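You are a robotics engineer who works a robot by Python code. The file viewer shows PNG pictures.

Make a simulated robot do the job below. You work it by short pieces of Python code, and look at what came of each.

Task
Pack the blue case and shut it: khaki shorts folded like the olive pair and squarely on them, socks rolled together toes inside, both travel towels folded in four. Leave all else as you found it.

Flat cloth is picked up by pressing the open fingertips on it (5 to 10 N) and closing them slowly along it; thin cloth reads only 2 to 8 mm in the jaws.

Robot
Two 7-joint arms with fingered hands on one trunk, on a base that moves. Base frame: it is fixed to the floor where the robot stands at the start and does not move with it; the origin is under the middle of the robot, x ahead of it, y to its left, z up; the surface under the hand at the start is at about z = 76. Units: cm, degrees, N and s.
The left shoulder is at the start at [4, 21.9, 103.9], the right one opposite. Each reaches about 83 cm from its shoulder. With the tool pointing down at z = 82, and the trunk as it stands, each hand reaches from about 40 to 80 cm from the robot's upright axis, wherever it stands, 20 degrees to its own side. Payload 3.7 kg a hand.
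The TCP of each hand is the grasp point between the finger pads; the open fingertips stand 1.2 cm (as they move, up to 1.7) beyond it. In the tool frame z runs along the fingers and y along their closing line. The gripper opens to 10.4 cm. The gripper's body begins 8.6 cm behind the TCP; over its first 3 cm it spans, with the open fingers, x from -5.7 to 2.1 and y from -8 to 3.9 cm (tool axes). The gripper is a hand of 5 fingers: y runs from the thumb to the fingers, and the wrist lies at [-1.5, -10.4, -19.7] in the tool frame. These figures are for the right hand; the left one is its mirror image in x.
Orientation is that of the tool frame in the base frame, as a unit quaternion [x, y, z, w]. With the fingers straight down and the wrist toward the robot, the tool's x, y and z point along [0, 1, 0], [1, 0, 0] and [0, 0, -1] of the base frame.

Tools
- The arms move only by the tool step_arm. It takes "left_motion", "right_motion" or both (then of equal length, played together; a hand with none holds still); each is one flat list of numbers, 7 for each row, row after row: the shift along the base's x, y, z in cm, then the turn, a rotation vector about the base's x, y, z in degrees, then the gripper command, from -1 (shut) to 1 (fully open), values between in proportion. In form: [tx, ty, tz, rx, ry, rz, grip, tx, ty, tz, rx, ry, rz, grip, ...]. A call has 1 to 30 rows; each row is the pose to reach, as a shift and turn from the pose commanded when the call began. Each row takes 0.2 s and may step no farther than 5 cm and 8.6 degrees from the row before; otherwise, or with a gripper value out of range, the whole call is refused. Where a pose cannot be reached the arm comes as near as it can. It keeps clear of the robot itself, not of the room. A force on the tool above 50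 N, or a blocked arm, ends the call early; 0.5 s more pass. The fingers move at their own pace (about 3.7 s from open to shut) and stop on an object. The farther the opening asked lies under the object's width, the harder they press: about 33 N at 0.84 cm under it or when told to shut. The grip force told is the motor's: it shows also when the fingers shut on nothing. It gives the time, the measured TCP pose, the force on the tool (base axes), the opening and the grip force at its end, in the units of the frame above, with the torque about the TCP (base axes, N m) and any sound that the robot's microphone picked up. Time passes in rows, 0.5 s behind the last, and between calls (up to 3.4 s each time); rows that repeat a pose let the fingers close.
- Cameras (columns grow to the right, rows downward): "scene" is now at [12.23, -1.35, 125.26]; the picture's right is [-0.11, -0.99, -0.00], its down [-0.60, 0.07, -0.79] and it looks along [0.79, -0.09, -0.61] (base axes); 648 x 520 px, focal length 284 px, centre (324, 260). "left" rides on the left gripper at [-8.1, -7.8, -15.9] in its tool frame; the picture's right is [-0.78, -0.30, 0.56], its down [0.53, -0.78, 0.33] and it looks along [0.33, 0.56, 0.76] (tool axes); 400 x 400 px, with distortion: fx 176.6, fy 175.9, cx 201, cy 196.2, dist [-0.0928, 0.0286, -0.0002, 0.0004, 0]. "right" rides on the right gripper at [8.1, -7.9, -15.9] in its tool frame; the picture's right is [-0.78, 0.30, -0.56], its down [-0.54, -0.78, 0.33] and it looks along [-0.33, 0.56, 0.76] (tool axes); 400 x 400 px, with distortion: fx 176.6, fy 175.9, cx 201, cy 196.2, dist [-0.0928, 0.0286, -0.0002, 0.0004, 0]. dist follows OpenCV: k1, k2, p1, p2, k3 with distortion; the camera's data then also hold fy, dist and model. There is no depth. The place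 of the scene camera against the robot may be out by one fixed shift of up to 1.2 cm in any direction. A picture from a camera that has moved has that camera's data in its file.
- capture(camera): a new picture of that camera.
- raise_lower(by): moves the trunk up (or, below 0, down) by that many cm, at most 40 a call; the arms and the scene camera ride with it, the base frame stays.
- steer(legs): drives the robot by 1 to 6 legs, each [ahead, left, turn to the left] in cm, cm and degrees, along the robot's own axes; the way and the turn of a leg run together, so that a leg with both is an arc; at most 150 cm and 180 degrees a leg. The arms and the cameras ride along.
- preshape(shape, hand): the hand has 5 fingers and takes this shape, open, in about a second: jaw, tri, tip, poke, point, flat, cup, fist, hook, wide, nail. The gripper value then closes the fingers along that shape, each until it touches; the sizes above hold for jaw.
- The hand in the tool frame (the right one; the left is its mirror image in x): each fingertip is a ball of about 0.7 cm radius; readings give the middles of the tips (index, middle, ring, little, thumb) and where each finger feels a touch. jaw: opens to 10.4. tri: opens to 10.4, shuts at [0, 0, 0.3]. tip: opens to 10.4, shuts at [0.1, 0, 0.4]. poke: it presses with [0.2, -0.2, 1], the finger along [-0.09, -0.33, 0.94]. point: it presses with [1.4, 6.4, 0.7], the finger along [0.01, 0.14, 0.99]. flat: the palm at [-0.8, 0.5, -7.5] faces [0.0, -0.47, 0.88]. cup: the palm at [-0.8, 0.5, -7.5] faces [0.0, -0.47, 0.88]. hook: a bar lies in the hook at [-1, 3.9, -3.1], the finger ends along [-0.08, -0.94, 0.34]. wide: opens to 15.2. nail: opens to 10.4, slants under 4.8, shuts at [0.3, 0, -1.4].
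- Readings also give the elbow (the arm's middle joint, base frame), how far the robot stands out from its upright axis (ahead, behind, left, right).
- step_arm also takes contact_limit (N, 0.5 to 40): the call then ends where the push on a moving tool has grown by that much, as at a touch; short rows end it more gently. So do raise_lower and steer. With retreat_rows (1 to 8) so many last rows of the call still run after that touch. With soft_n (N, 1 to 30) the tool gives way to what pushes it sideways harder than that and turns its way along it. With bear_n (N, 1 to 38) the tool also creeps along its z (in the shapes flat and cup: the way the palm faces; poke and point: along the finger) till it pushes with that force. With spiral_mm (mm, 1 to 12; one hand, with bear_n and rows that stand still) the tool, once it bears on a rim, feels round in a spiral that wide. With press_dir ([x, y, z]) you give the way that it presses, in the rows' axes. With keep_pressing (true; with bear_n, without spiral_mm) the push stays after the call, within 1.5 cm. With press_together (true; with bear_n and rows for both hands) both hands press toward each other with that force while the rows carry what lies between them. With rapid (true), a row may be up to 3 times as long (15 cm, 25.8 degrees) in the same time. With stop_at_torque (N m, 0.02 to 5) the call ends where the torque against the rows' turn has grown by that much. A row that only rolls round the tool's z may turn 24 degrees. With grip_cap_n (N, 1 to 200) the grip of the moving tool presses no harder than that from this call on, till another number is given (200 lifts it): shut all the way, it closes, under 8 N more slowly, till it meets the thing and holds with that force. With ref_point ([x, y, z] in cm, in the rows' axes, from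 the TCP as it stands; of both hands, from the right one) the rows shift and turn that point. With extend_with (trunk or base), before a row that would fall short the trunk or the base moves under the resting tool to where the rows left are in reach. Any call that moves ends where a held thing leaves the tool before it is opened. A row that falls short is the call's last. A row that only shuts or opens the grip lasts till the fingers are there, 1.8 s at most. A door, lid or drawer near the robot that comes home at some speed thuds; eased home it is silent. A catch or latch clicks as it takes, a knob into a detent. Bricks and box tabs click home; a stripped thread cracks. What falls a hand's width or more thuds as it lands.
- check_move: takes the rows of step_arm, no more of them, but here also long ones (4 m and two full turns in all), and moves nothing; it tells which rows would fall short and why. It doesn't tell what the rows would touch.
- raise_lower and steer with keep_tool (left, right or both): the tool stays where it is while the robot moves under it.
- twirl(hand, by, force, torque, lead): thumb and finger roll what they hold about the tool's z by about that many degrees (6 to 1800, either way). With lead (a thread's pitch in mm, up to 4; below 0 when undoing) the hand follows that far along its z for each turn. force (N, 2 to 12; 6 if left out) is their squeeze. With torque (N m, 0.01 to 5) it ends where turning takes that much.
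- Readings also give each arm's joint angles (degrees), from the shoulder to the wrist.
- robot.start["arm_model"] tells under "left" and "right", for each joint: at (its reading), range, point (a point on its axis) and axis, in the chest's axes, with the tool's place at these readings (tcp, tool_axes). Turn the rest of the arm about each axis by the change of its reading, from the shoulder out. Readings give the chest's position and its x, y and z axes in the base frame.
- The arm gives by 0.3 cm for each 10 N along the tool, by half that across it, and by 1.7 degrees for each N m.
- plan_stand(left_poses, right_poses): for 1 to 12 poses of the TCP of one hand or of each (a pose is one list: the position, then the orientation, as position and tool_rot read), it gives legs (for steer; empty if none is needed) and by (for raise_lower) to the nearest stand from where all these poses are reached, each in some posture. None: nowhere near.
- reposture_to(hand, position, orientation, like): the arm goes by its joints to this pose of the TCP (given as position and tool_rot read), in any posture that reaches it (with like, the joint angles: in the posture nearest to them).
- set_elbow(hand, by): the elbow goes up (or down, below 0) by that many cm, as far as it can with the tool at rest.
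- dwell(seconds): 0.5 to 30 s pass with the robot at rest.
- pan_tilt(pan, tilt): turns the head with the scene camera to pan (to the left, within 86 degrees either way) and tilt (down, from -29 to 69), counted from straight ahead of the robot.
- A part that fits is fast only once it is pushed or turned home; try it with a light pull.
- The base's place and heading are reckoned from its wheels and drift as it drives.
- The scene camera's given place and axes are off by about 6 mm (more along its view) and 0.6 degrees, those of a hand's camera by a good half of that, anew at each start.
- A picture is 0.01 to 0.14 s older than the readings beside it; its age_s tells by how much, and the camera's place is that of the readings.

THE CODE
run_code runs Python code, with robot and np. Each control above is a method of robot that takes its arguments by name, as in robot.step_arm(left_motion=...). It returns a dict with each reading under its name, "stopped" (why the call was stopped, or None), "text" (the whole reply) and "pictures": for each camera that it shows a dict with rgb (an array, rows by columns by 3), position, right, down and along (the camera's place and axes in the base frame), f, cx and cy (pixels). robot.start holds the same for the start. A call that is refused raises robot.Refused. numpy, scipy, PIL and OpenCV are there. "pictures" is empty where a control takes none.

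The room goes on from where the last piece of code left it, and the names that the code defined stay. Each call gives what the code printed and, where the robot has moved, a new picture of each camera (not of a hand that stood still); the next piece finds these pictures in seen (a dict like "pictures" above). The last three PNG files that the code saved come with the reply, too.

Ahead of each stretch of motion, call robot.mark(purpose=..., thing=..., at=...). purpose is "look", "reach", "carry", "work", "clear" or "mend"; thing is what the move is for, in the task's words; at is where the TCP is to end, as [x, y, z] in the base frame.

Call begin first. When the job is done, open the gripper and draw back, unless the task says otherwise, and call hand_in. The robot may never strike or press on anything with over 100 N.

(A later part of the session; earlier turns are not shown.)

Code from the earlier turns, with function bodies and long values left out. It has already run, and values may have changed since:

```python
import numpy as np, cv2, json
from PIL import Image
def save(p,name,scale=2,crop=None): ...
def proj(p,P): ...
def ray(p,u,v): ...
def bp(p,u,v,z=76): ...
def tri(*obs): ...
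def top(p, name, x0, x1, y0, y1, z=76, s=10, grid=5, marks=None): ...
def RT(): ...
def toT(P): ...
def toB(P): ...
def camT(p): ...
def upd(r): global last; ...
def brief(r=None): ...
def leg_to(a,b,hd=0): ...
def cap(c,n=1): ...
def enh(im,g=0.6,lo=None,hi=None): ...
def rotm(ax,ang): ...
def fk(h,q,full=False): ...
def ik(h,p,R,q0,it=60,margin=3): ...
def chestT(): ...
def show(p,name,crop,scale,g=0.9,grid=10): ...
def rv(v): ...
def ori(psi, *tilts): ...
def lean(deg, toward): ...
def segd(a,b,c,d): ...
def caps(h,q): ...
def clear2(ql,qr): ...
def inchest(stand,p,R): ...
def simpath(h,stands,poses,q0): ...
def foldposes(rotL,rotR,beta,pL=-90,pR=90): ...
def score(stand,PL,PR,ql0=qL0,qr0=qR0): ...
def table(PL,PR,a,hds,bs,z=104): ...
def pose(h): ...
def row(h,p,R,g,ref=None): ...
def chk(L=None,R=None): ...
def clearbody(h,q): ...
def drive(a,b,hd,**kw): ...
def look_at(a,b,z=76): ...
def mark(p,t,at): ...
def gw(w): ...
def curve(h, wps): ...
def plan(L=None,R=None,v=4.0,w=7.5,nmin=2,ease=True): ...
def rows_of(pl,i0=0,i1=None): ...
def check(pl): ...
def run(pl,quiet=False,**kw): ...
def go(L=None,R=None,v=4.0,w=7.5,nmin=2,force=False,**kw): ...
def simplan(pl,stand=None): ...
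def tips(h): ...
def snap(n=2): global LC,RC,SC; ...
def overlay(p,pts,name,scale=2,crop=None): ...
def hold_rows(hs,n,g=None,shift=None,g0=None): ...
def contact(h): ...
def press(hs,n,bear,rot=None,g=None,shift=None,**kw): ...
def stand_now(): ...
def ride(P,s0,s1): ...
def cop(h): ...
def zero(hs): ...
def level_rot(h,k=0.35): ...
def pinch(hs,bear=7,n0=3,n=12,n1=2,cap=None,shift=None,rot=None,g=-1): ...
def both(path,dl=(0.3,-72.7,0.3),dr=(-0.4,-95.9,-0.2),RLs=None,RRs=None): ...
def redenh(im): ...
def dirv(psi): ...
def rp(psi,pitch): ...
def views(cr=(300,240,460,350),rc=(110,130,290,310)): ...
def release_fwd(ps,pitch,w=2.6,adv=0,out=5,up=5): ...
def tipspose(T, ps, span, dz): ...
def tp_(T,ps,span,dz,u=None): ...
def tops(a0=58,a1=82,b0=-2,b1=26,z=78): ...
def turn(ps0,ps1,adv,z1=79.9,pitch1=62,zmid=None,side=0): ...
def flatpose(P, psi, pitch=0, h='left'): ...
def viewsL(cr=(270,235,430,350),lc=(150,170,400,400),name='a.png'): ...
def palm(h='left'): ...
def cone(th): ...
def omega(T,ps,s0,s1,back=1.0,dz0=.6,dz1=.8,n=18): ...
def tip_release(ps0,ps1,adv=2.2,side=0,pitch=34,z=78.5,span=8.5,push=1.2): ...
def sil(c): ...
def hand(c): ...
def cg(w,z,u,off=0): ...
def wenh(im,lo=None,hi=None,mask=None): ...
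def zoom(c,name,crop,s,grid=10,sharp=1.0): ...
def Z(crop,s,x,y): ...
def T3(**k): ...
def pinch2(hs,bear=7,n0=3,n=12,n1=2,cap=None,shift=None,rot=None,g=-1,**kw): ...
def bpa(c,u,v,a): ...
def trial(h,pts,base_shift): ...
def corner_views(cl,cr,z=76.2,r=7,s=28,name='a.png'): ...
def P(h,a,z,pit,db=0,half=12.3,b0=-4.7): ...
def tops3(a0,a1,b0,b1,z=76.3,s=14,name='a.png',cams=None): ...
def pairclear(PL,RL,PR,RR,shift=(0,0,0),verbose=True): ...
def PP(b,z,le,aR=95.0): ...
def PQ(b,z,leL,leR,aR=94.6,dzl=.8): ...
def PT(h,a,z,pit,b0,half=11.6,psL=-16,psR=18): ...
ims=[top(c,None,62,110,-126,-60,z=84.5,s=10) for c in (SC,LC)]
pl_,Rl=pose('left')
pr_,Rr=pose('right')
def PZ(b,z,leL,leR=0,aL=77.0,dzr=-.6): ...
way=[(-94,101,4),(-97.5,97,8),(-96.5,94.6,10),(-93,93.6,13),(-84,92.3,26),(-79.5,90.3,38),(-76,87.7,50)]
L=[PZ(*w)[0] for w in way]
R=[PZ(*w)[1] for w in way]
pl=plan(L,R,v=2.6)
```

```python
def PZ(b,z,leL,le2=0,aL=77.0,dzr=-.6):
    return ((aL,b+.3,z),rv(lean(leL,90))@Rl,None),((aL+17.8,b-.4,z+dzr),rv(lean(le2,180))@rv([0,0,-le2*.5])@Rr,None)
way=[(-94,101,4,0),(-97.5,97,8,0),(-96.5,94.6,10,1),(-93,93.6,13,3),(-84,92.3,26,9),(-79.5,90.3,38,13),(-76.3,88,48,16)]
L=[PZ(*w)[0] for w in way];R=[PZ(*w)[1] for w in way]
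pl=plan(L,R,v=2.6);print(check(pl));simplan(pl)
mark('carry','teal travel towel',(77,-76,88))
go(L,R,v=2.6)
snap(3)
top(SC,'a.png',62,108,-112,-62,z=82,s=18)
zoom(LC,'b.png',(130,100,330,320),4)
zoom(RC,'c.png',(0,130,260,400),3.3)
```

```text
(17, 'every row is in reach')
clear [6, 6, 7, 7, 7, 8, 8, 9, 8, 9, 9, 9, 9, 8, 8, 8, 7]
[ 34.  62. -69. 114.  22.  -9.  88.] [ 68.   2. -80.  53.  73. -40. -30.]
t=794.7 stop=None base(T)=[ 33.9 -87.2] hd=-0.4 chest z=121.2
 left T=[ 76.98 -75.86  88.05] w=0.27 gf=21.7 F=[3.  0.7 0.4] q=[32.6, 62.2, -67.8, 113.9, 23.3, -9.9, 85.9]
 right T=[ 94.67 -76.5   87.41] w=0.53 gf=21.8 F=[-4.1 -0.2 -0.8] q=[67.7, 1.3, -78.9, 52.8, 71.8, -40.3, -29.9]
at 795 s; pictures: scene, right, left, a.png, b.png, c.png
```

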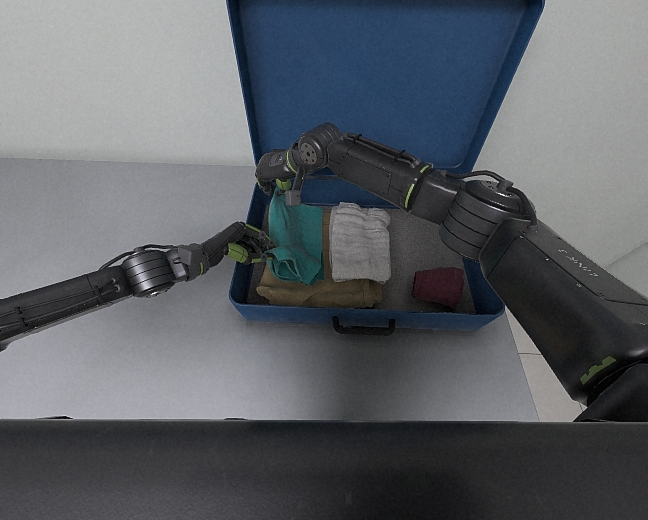

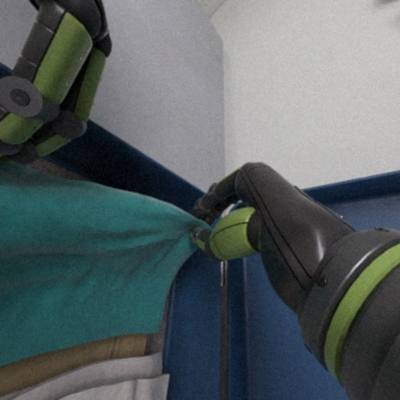

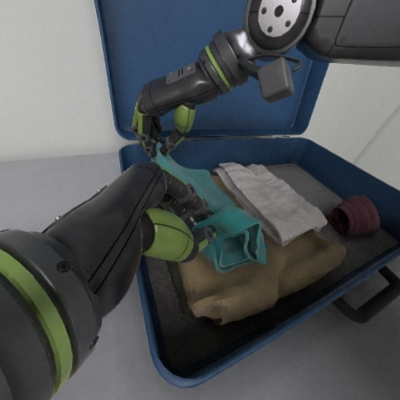

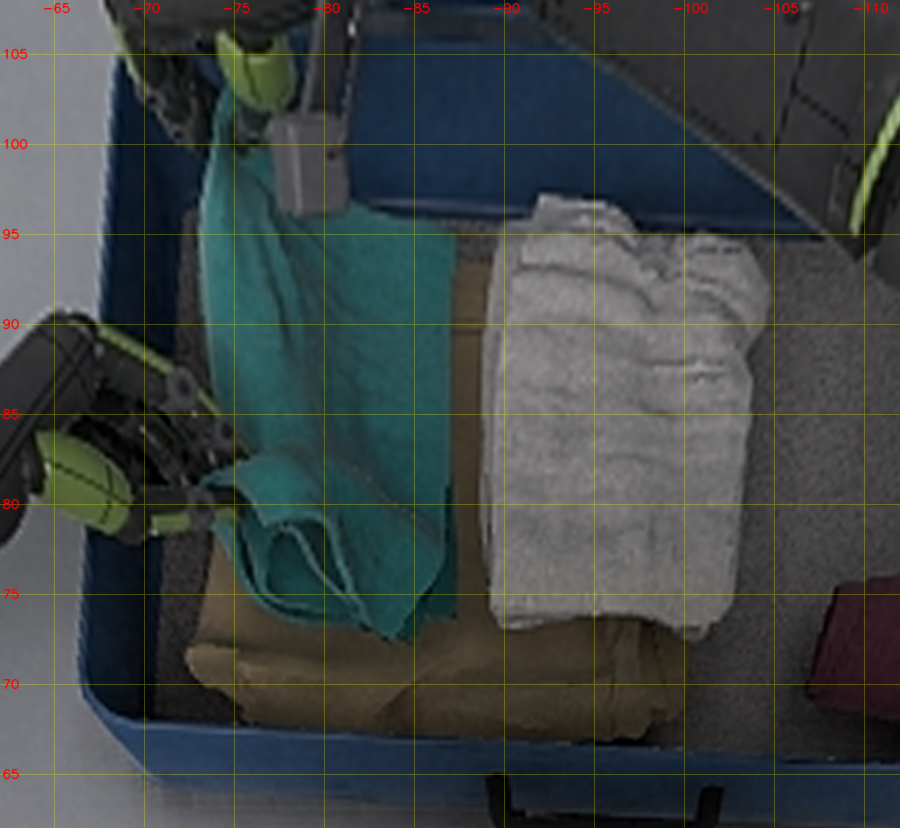

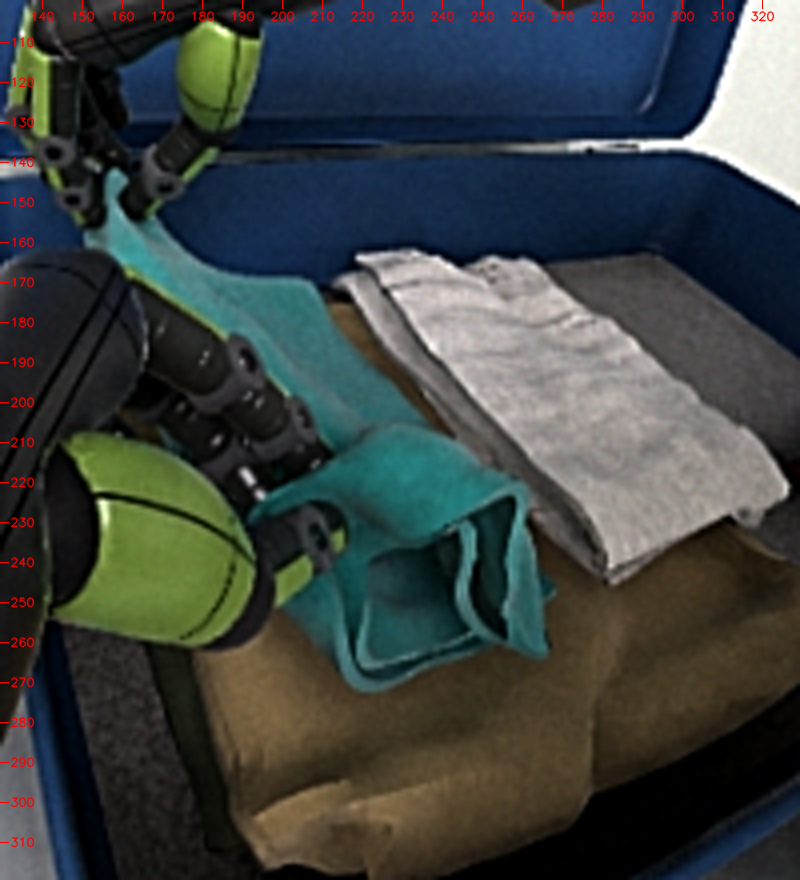

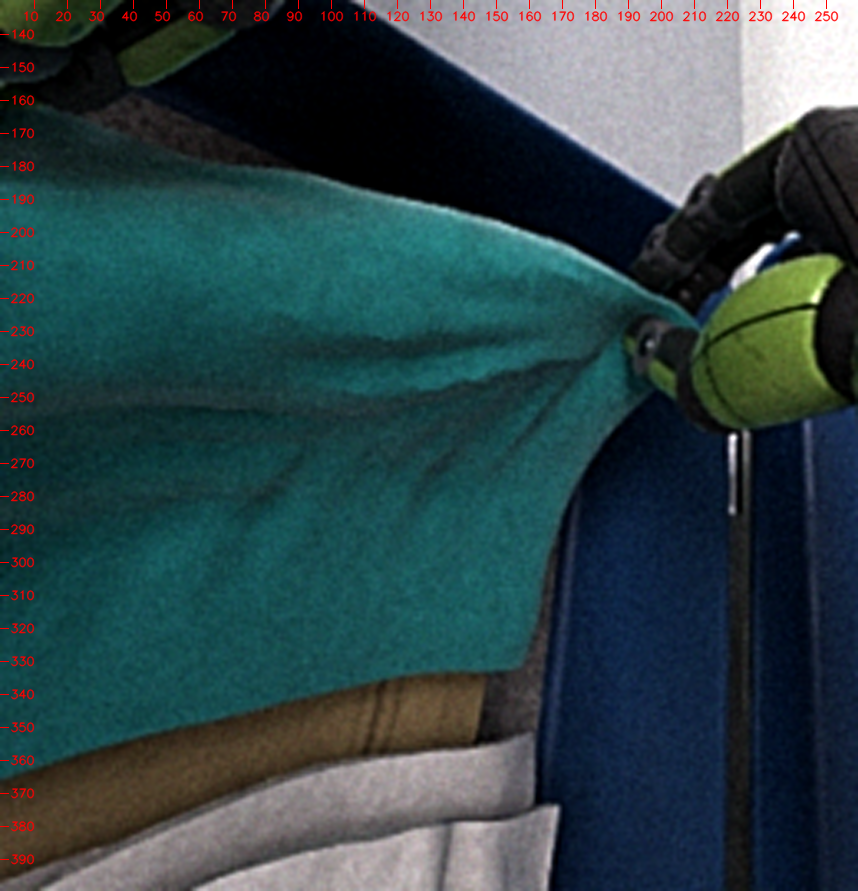

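```python
def PZ2(b,z,leL,bR,zR,aL=77.5):
    return ((aL,b,z),rv(lean(leL,90))@Rl,None),((94.6,bR,zR),rv(lean(16,180))@rv([0,0,-8])@Rr,None)
way=[(-75.3,87,38,-76.1,86),(-75,85.6,26,-75.8,84.6)]
L=[PZ2(*w)[0] for w in way];R=[PZ2(*w)[1] for w in way]
go(L,R,v=1.2,w=5)
snap(3)
top(SC,'a.png',62,108,-112,-62,z=82,s=18)
zoom(LC,'b.png',(170,160,310,300),6)
```

```text
t=797.2 stop=None base(T)=[ 33.9 -87.2] hd=-0.4 chest z=121.2
 left T=[ 77.46 -75.2   85.54] w=0.27 gf=22.3 F=[-0.2  0.4  0.6] q=[45.8, 58.9, -78.6, 118.2, 23.1, -34.5, 78.9]
 right T=[ 94.67 -76.05  84.7 ] w=0.49 gf=22.4 F=[-0.8  0.2 -0.4] q=[65.0, -0.7, -78.7, 48.7, 71.9, -37.2, -33.1]
at 797 s; pictures: scene, right, left, a.png, b.png
```

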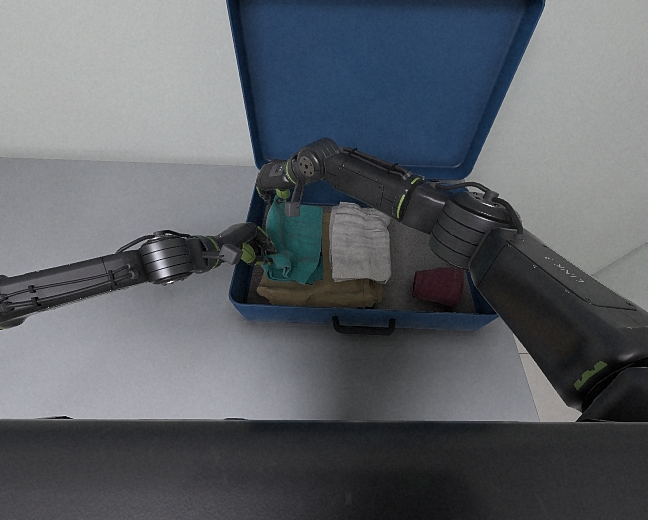

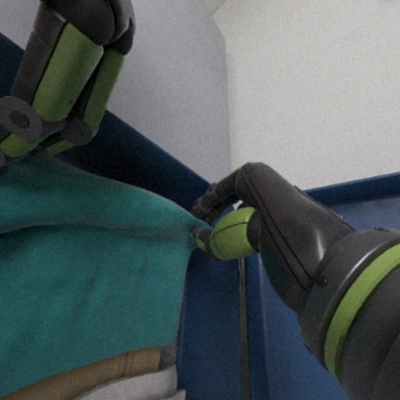

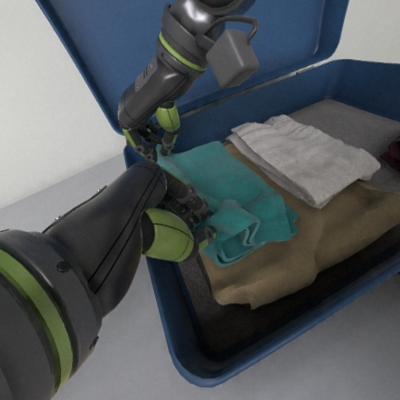

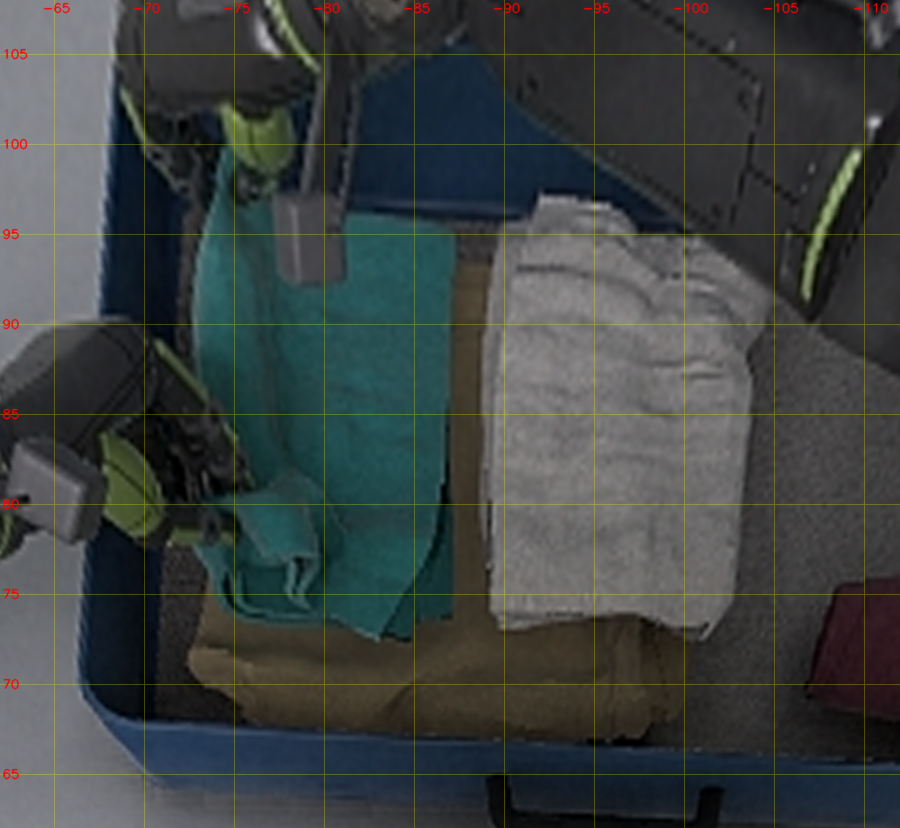

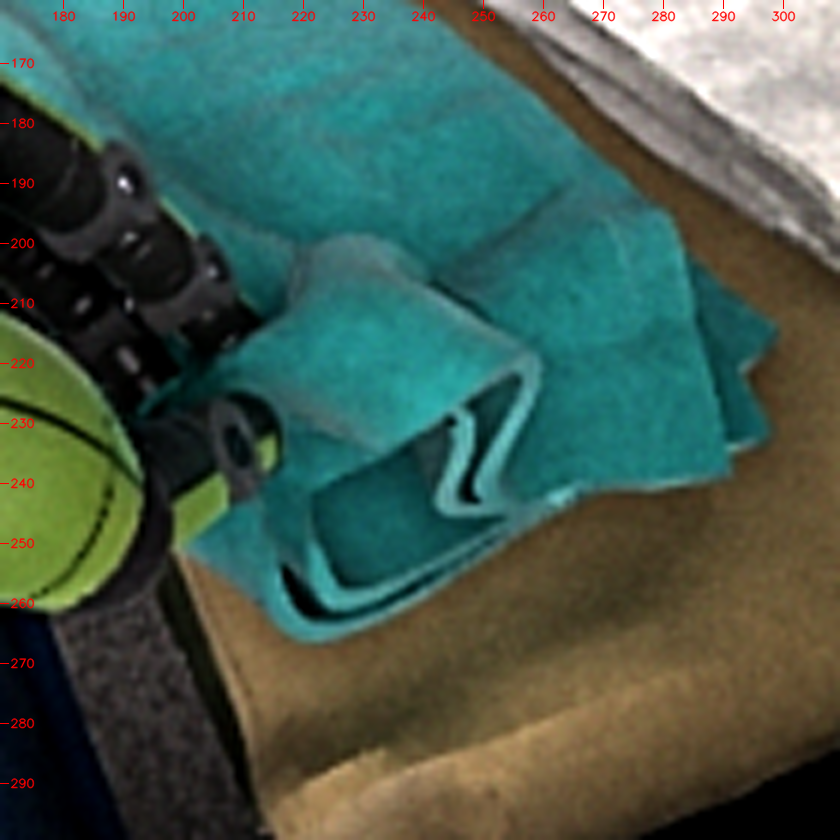

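```python
mark('mend','teal travel towel: straighten the near corner',(77.3,-83.5,91.5))
way=[(-78.5,89,36,-78,88),(-83.5,91.6,32,-81.5,90)]
L=[PZ2(*w,aL=77.5)[0] for w in way];R=[PZ2(*w)[1] for w in way]
go(L,R,v=2,w=5)
snap(3)
top(SC,'a.png',62,108,-112,-62,z=82,s=18)
zoom(LC,'b.png',(170,170,310,310),6)
```

```text
t=799.1 stop=None base(T)=[ 33.9 -87.2] hd=-0.4 chest z=121.2
 left T=[ 77.51 -83.46  91.6 ] w=0.23 gf=21.6 F=[ 0.6  0.9 -0.1] q=[48.0, 48.4, -73.6, 123.5, 23.2, -47.6, 84.8]
 right T=[ 94.6  -81.54  90.01] w=0.49 gf=22.0 F=[-1.3 -0.1 -0.3] q=[69.2, 11.1, -78.1, 63.9, 73.5, -43.1, -28.3]
at 800 s; pictures: scene, right, left, a.png, b.png
```

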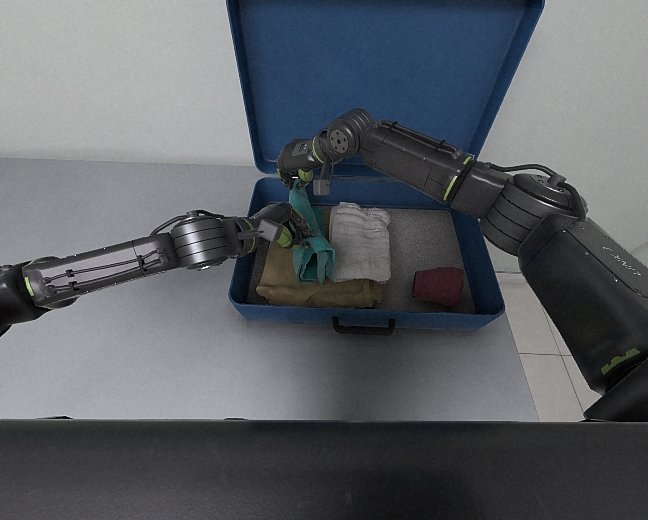

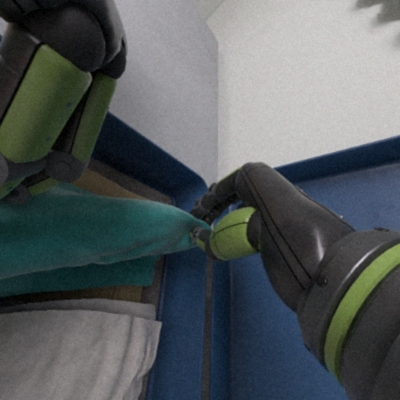

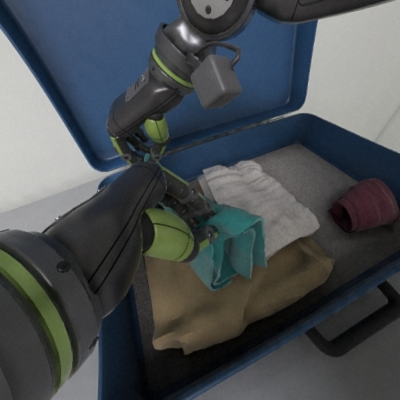

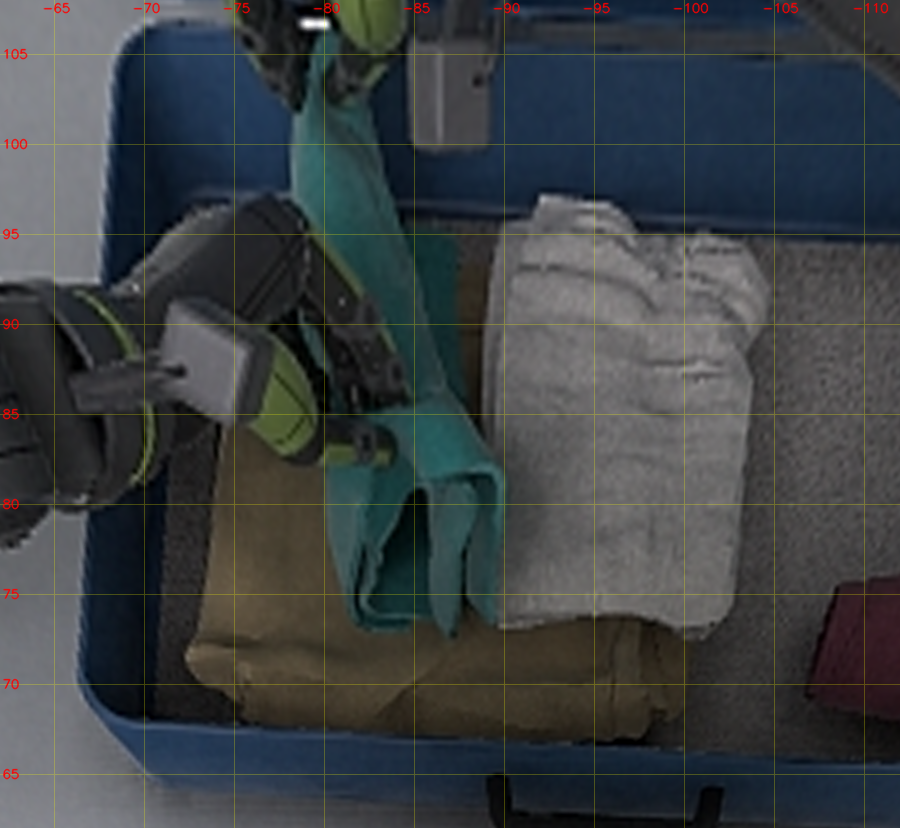

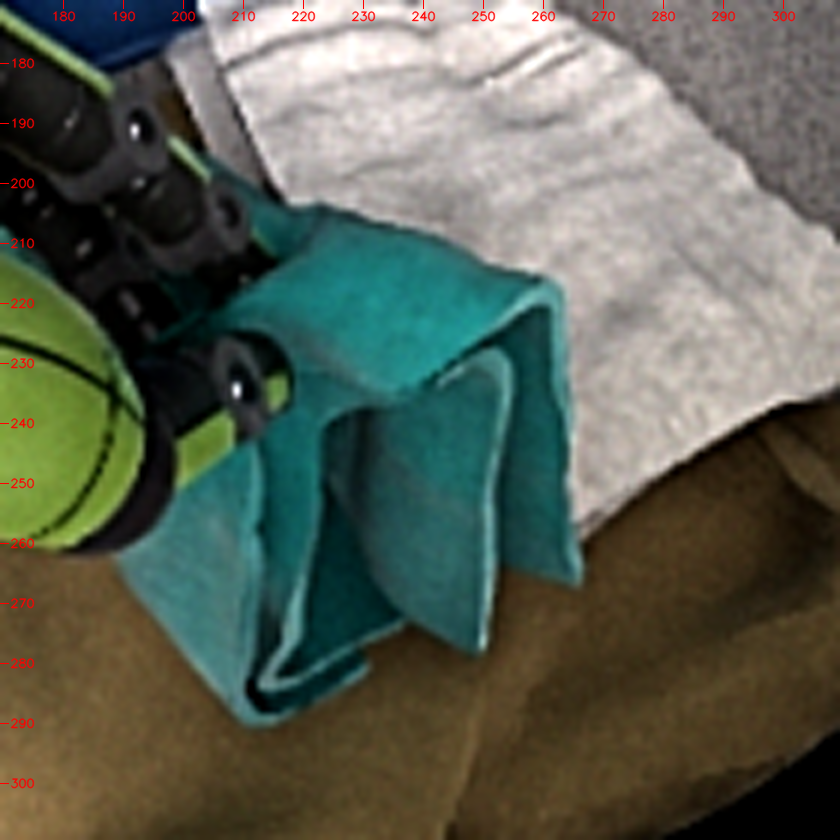

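```python
def sp(a,b,z=82): return tuple(proj(SC,np.array([a,b,z])))
print('outer tip',tri((SC,*sp(73.3,-89.5)),(LC,266,267)))
print('inner tip',tri((SC,*sp(72.6,-87.1)),(LC,250,278)))
print('outer shoulder',tri((SC,*sp(82,-89.7)),(LC,262,217)))
print('inner shoulder',tri((SC,*sp(81.3,-88.3)),(LC,253,228)))
print('bottom bend',tri((SC,*sp(73,-82)),(LC,211,290)))
print('bottom outer tip',bp(LC,230,280,81.2))
```

```text
outer tip (array([ 72.52047937, -89.49344091,  83.70954131]), [[0.3, -0.4], [-0.1, 0.8]])
inner tip (array([ 72.66246695, -87.19231626,  82.09012759]), [[0.4, -0.4], [-0.3, 1.0]])
outer shoulder (array([ 75.02606682, -89.2344621 ,  92.5767828 ]), [[0.0, -0.2], [0.1, 0.3]])
inner shoulder (array([ 74.87184984, -88.07643332,  91.76904412]), [[-0.1, 0.3], [-0.1, -0.6]])
bottom bend (array([ 74.60506764, -81.81124638,  78.94064968]), [[0.4, -0.2], [-0.4, 0.6]])
bottom outer tip [ 74.04652617 -84.86845941  81.2       ]
at 800 s; pictures: none, as the robot has not moved
```

```python
way=[(-83.2,90.2,32,-81,89.3),(-80.3,88.6,36,-79,88),(-77.3,86.8,36,-77,86),(-75.3,85.7,30,-75.8,84.6)]
L=[PZ2(*w,aL=77.5)[0] for w in way];R=[PZ2(*w)[1] for w in way]
go(L,R,v=1.5,w=5)
snap(3)
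top(SC,'a.png',62,108,-112,-62,z=82,s=18)
zoom(LC,'b.png',(170,160,320,300),6)
```

```text
t=802.4 stop=None base(T)=[ 33.9 -87.2] hd=-0.4 chest z=121.2
 left T=[ 77.53 -75.26  85.7 ] w=0.11 gf=22.0 F=[0.  0.5 0.5] q=[43.6, 59.6, -76.8, 117.1, 23.7, -29.9, 79.7]
 right T=[ 94.57 -75.72  84.55] w=0.49 gf=22.2 F=[-1.1 -0.  -0.4] q=[65.2, -1.5, -79.1, 47.9, 71.6, -37.5, -32.7]
at 802 s; pictures: scene, right, left, a.png, b.png
```

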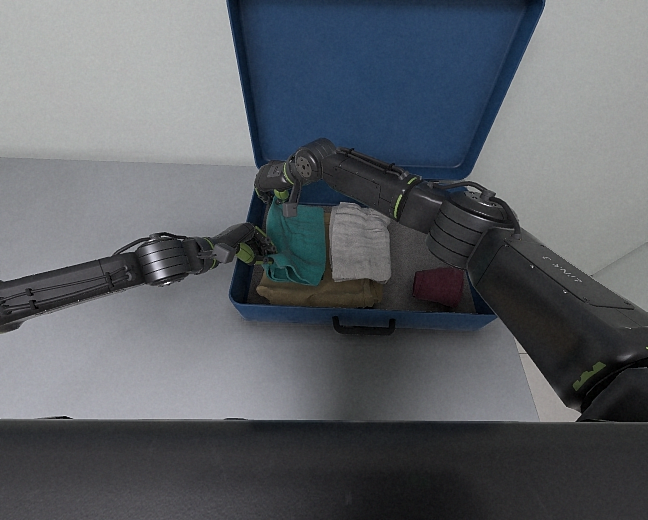

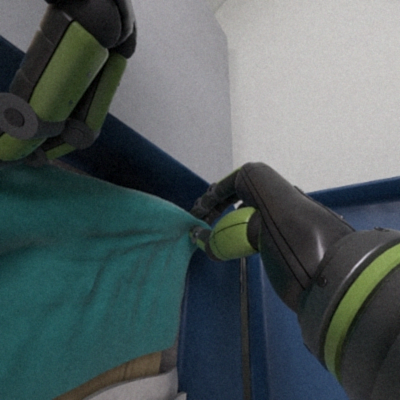

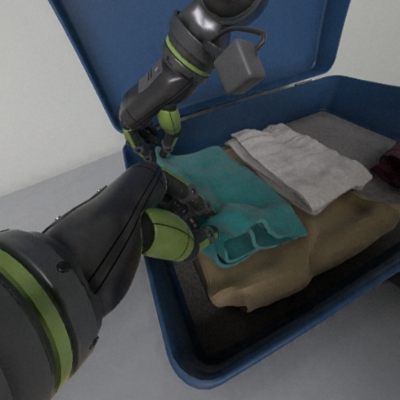

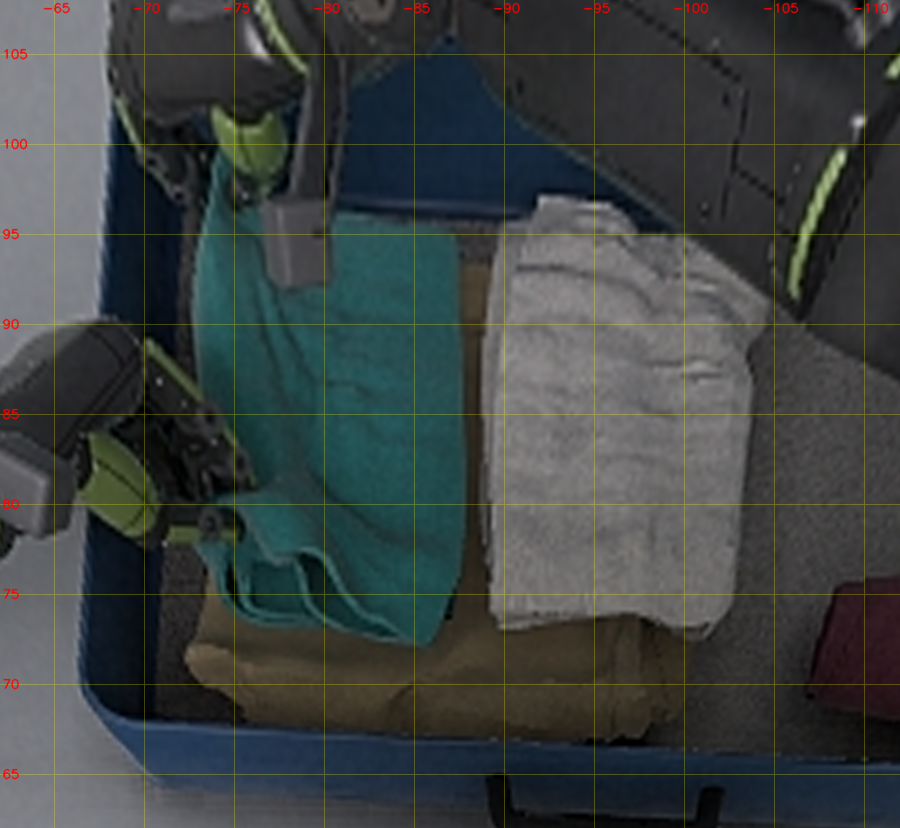

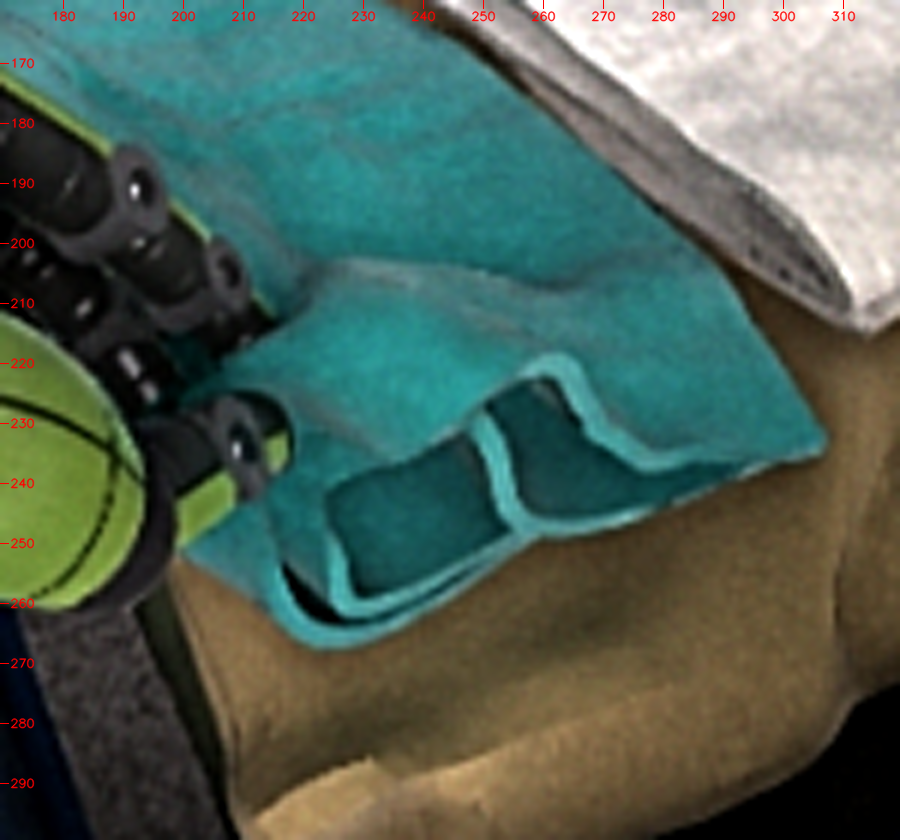

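```python
mark('clear','teal travel towel',(76,-66,100))
g=gw(2.6)
pl2,Rl2=pose('left');pr2,Rr2=pose('right')
L=[(pl2,None,-0.75,.2),(pl2+[0,.2,.3],None,g,.42),(pl2+[0,1.8,5],None,g,.6),((76,-68,96),ori(-15,lean(15,90)),g,.8),((73,-62,101),ori(-15),g,1)]
R=[(pr2,None,-0.75,.2),(pr2+[0,0,.3],None,g,.42),(pr2+[-.8,-.3,5],None,g,.6),((90,-86,97),ori(55,lean(15,180)),g,.8),((84,-104,103),ori(25,lean(15,180)),g,1)]
pl=plan(L,R,nmin=14);print(check(pl));simplan(pl)
run(pl)
snap(4)
top(SC,'a.png',62,108,-126,-62,z=82,s=16)
zoom(SC,'b.png',(250,190,400,310),7)
```

```text
(18, 'every row is in reach')
clear [4, 4, 4, 4, 4, 4, 5, 5, 6, 8, 11, 13, 15, 17, 19, 22, 25, 26]
[ 76.  80. -76. 137.  62. -66.  48.] [ 67.  57. -66. 123.  46. -64.  41.]
t=808.1 stop=None base(T)=[ 33.9 -87.2] hd=-0.4 chest z=121.2
 left T=[ 72.93 -62.13 101.02] w=2.32 gf=0.1 F=[-0.7  0.4 -0.1] q=[75.9, 80.6, -76.2, 137.5, 61.8, -64.7, 47.8]
 right T=[  84.01 -103.98  103.03] w=2.58 gf=0.0 F=[-0.4  0.1 -0.5] q=[67.4, 56.0, -66.1, 123.3, 45.1, -64.5, 41.3]
at 808 s; pictures: scene, right, left, a.png, b.png
```

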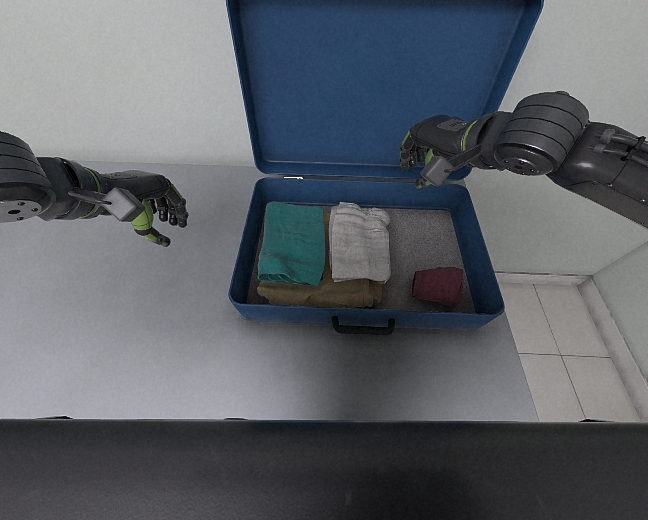

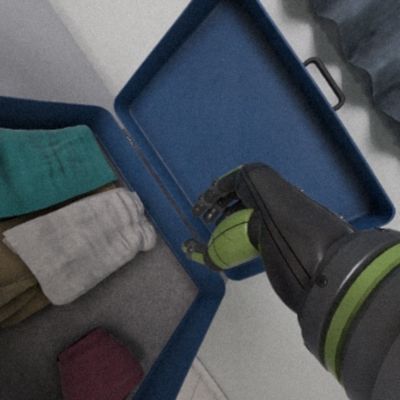

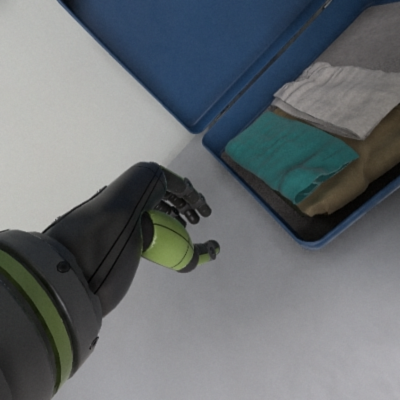

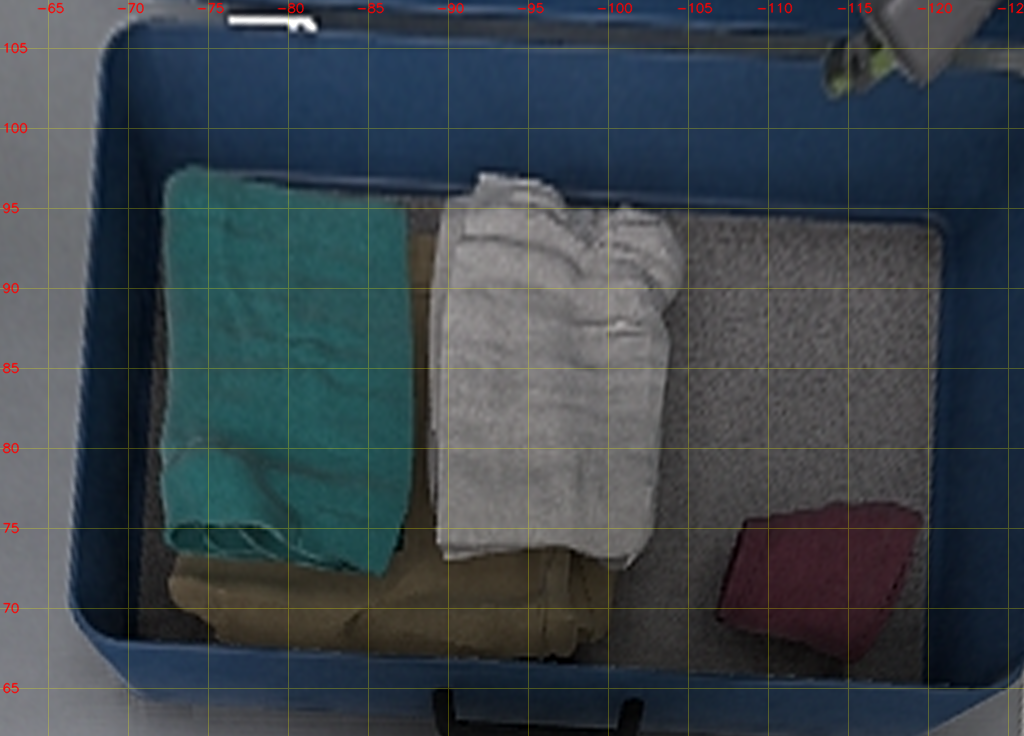

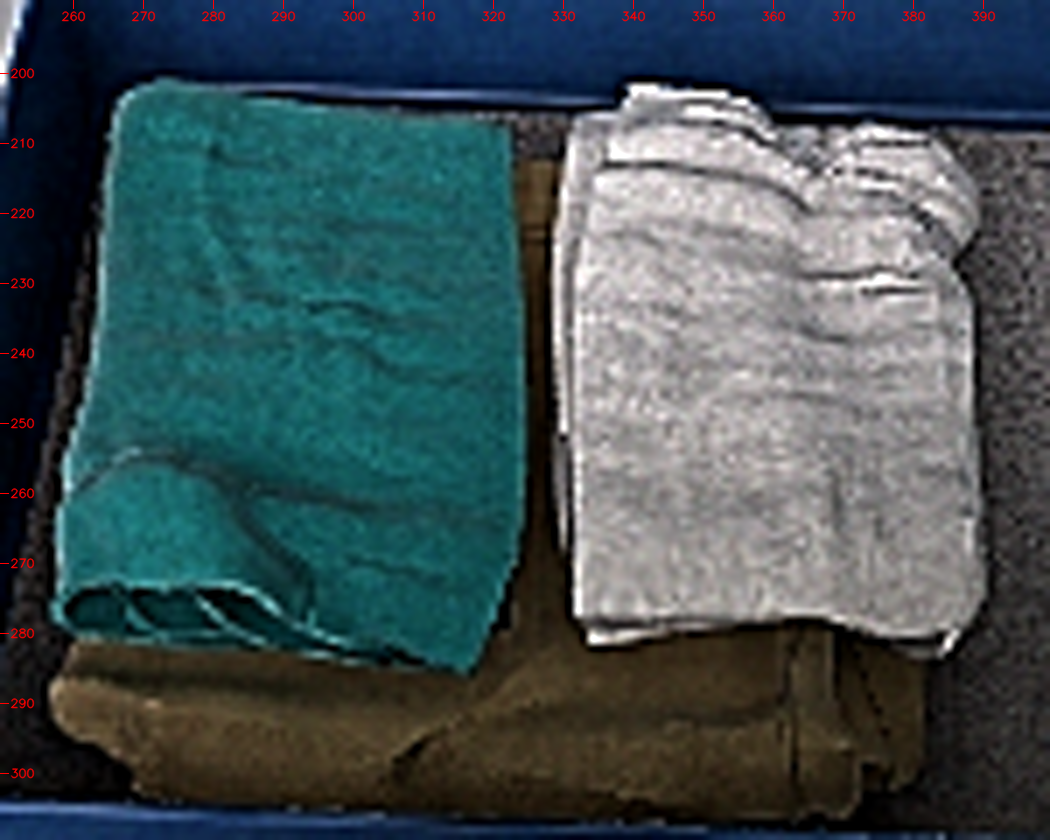

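```python
zoom(LC,'a.png',(215,95,375,225),6.5)
zoom(RC,'b.png',(0,110,180,340),4.5)
zoom(SC,'c.png',(400,255,480,320),10)
```

```text
at 808 s; pictures: a.png, b.png, c.png
```

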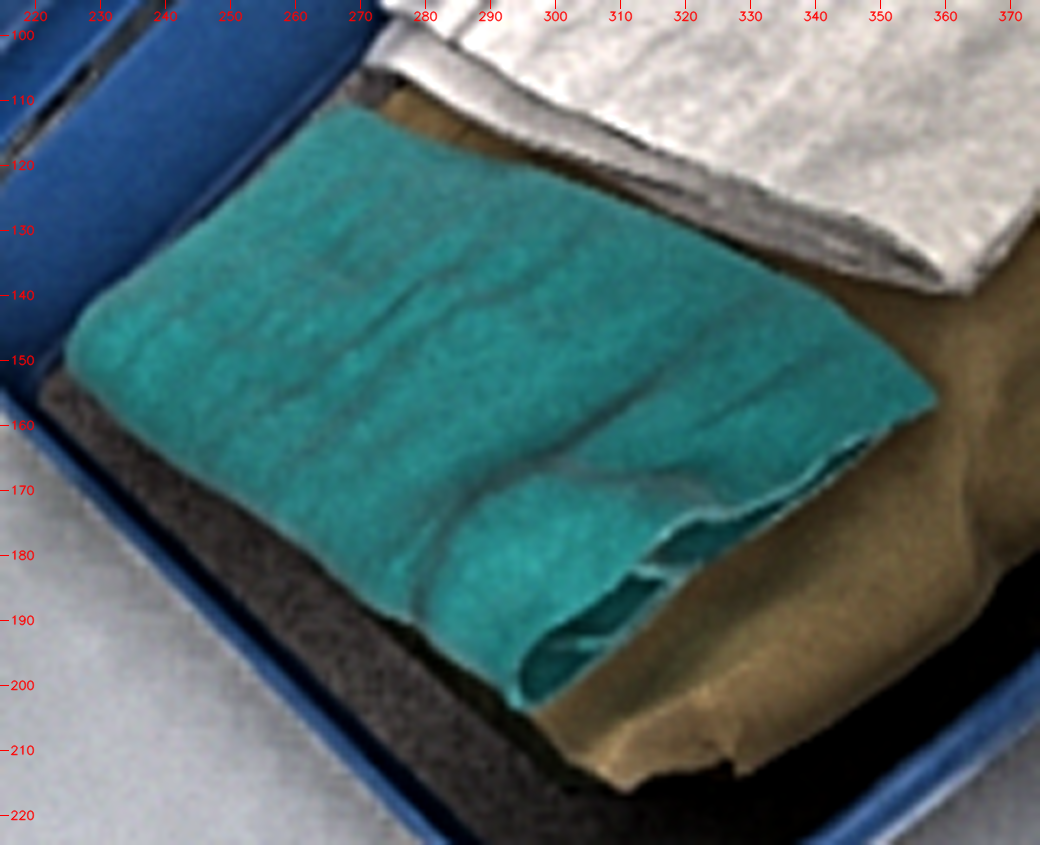

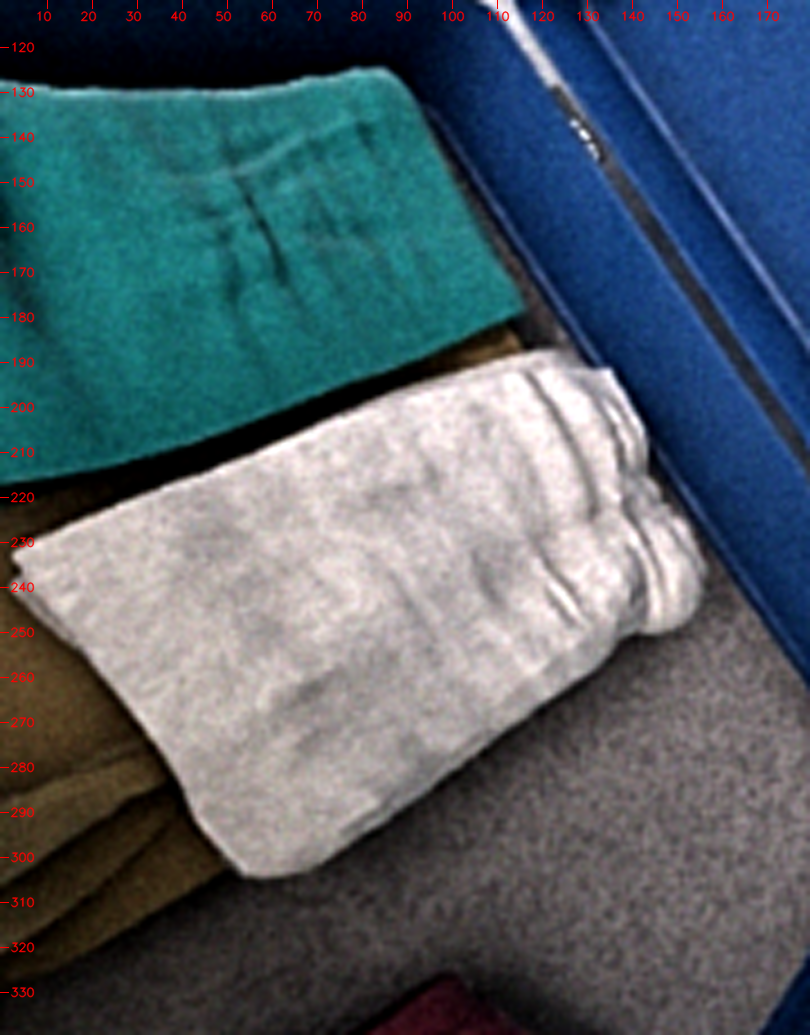

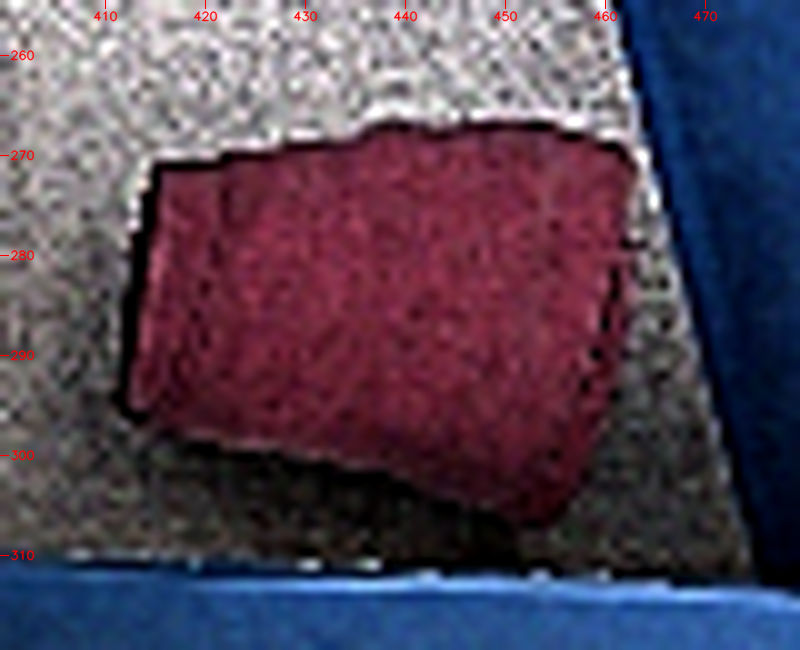

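```python
SC0=SC
upd(robot.pan_tilt(pan=-8,tilt=26))
snap(5)
zoom(SC,'a.png',(190,150,470,440),3.6,grid=20)
zoom(RC,'b.png',(270,30,400,240),5)
```

```text
at 809 s; pictures: scene, a.png, b.png
```

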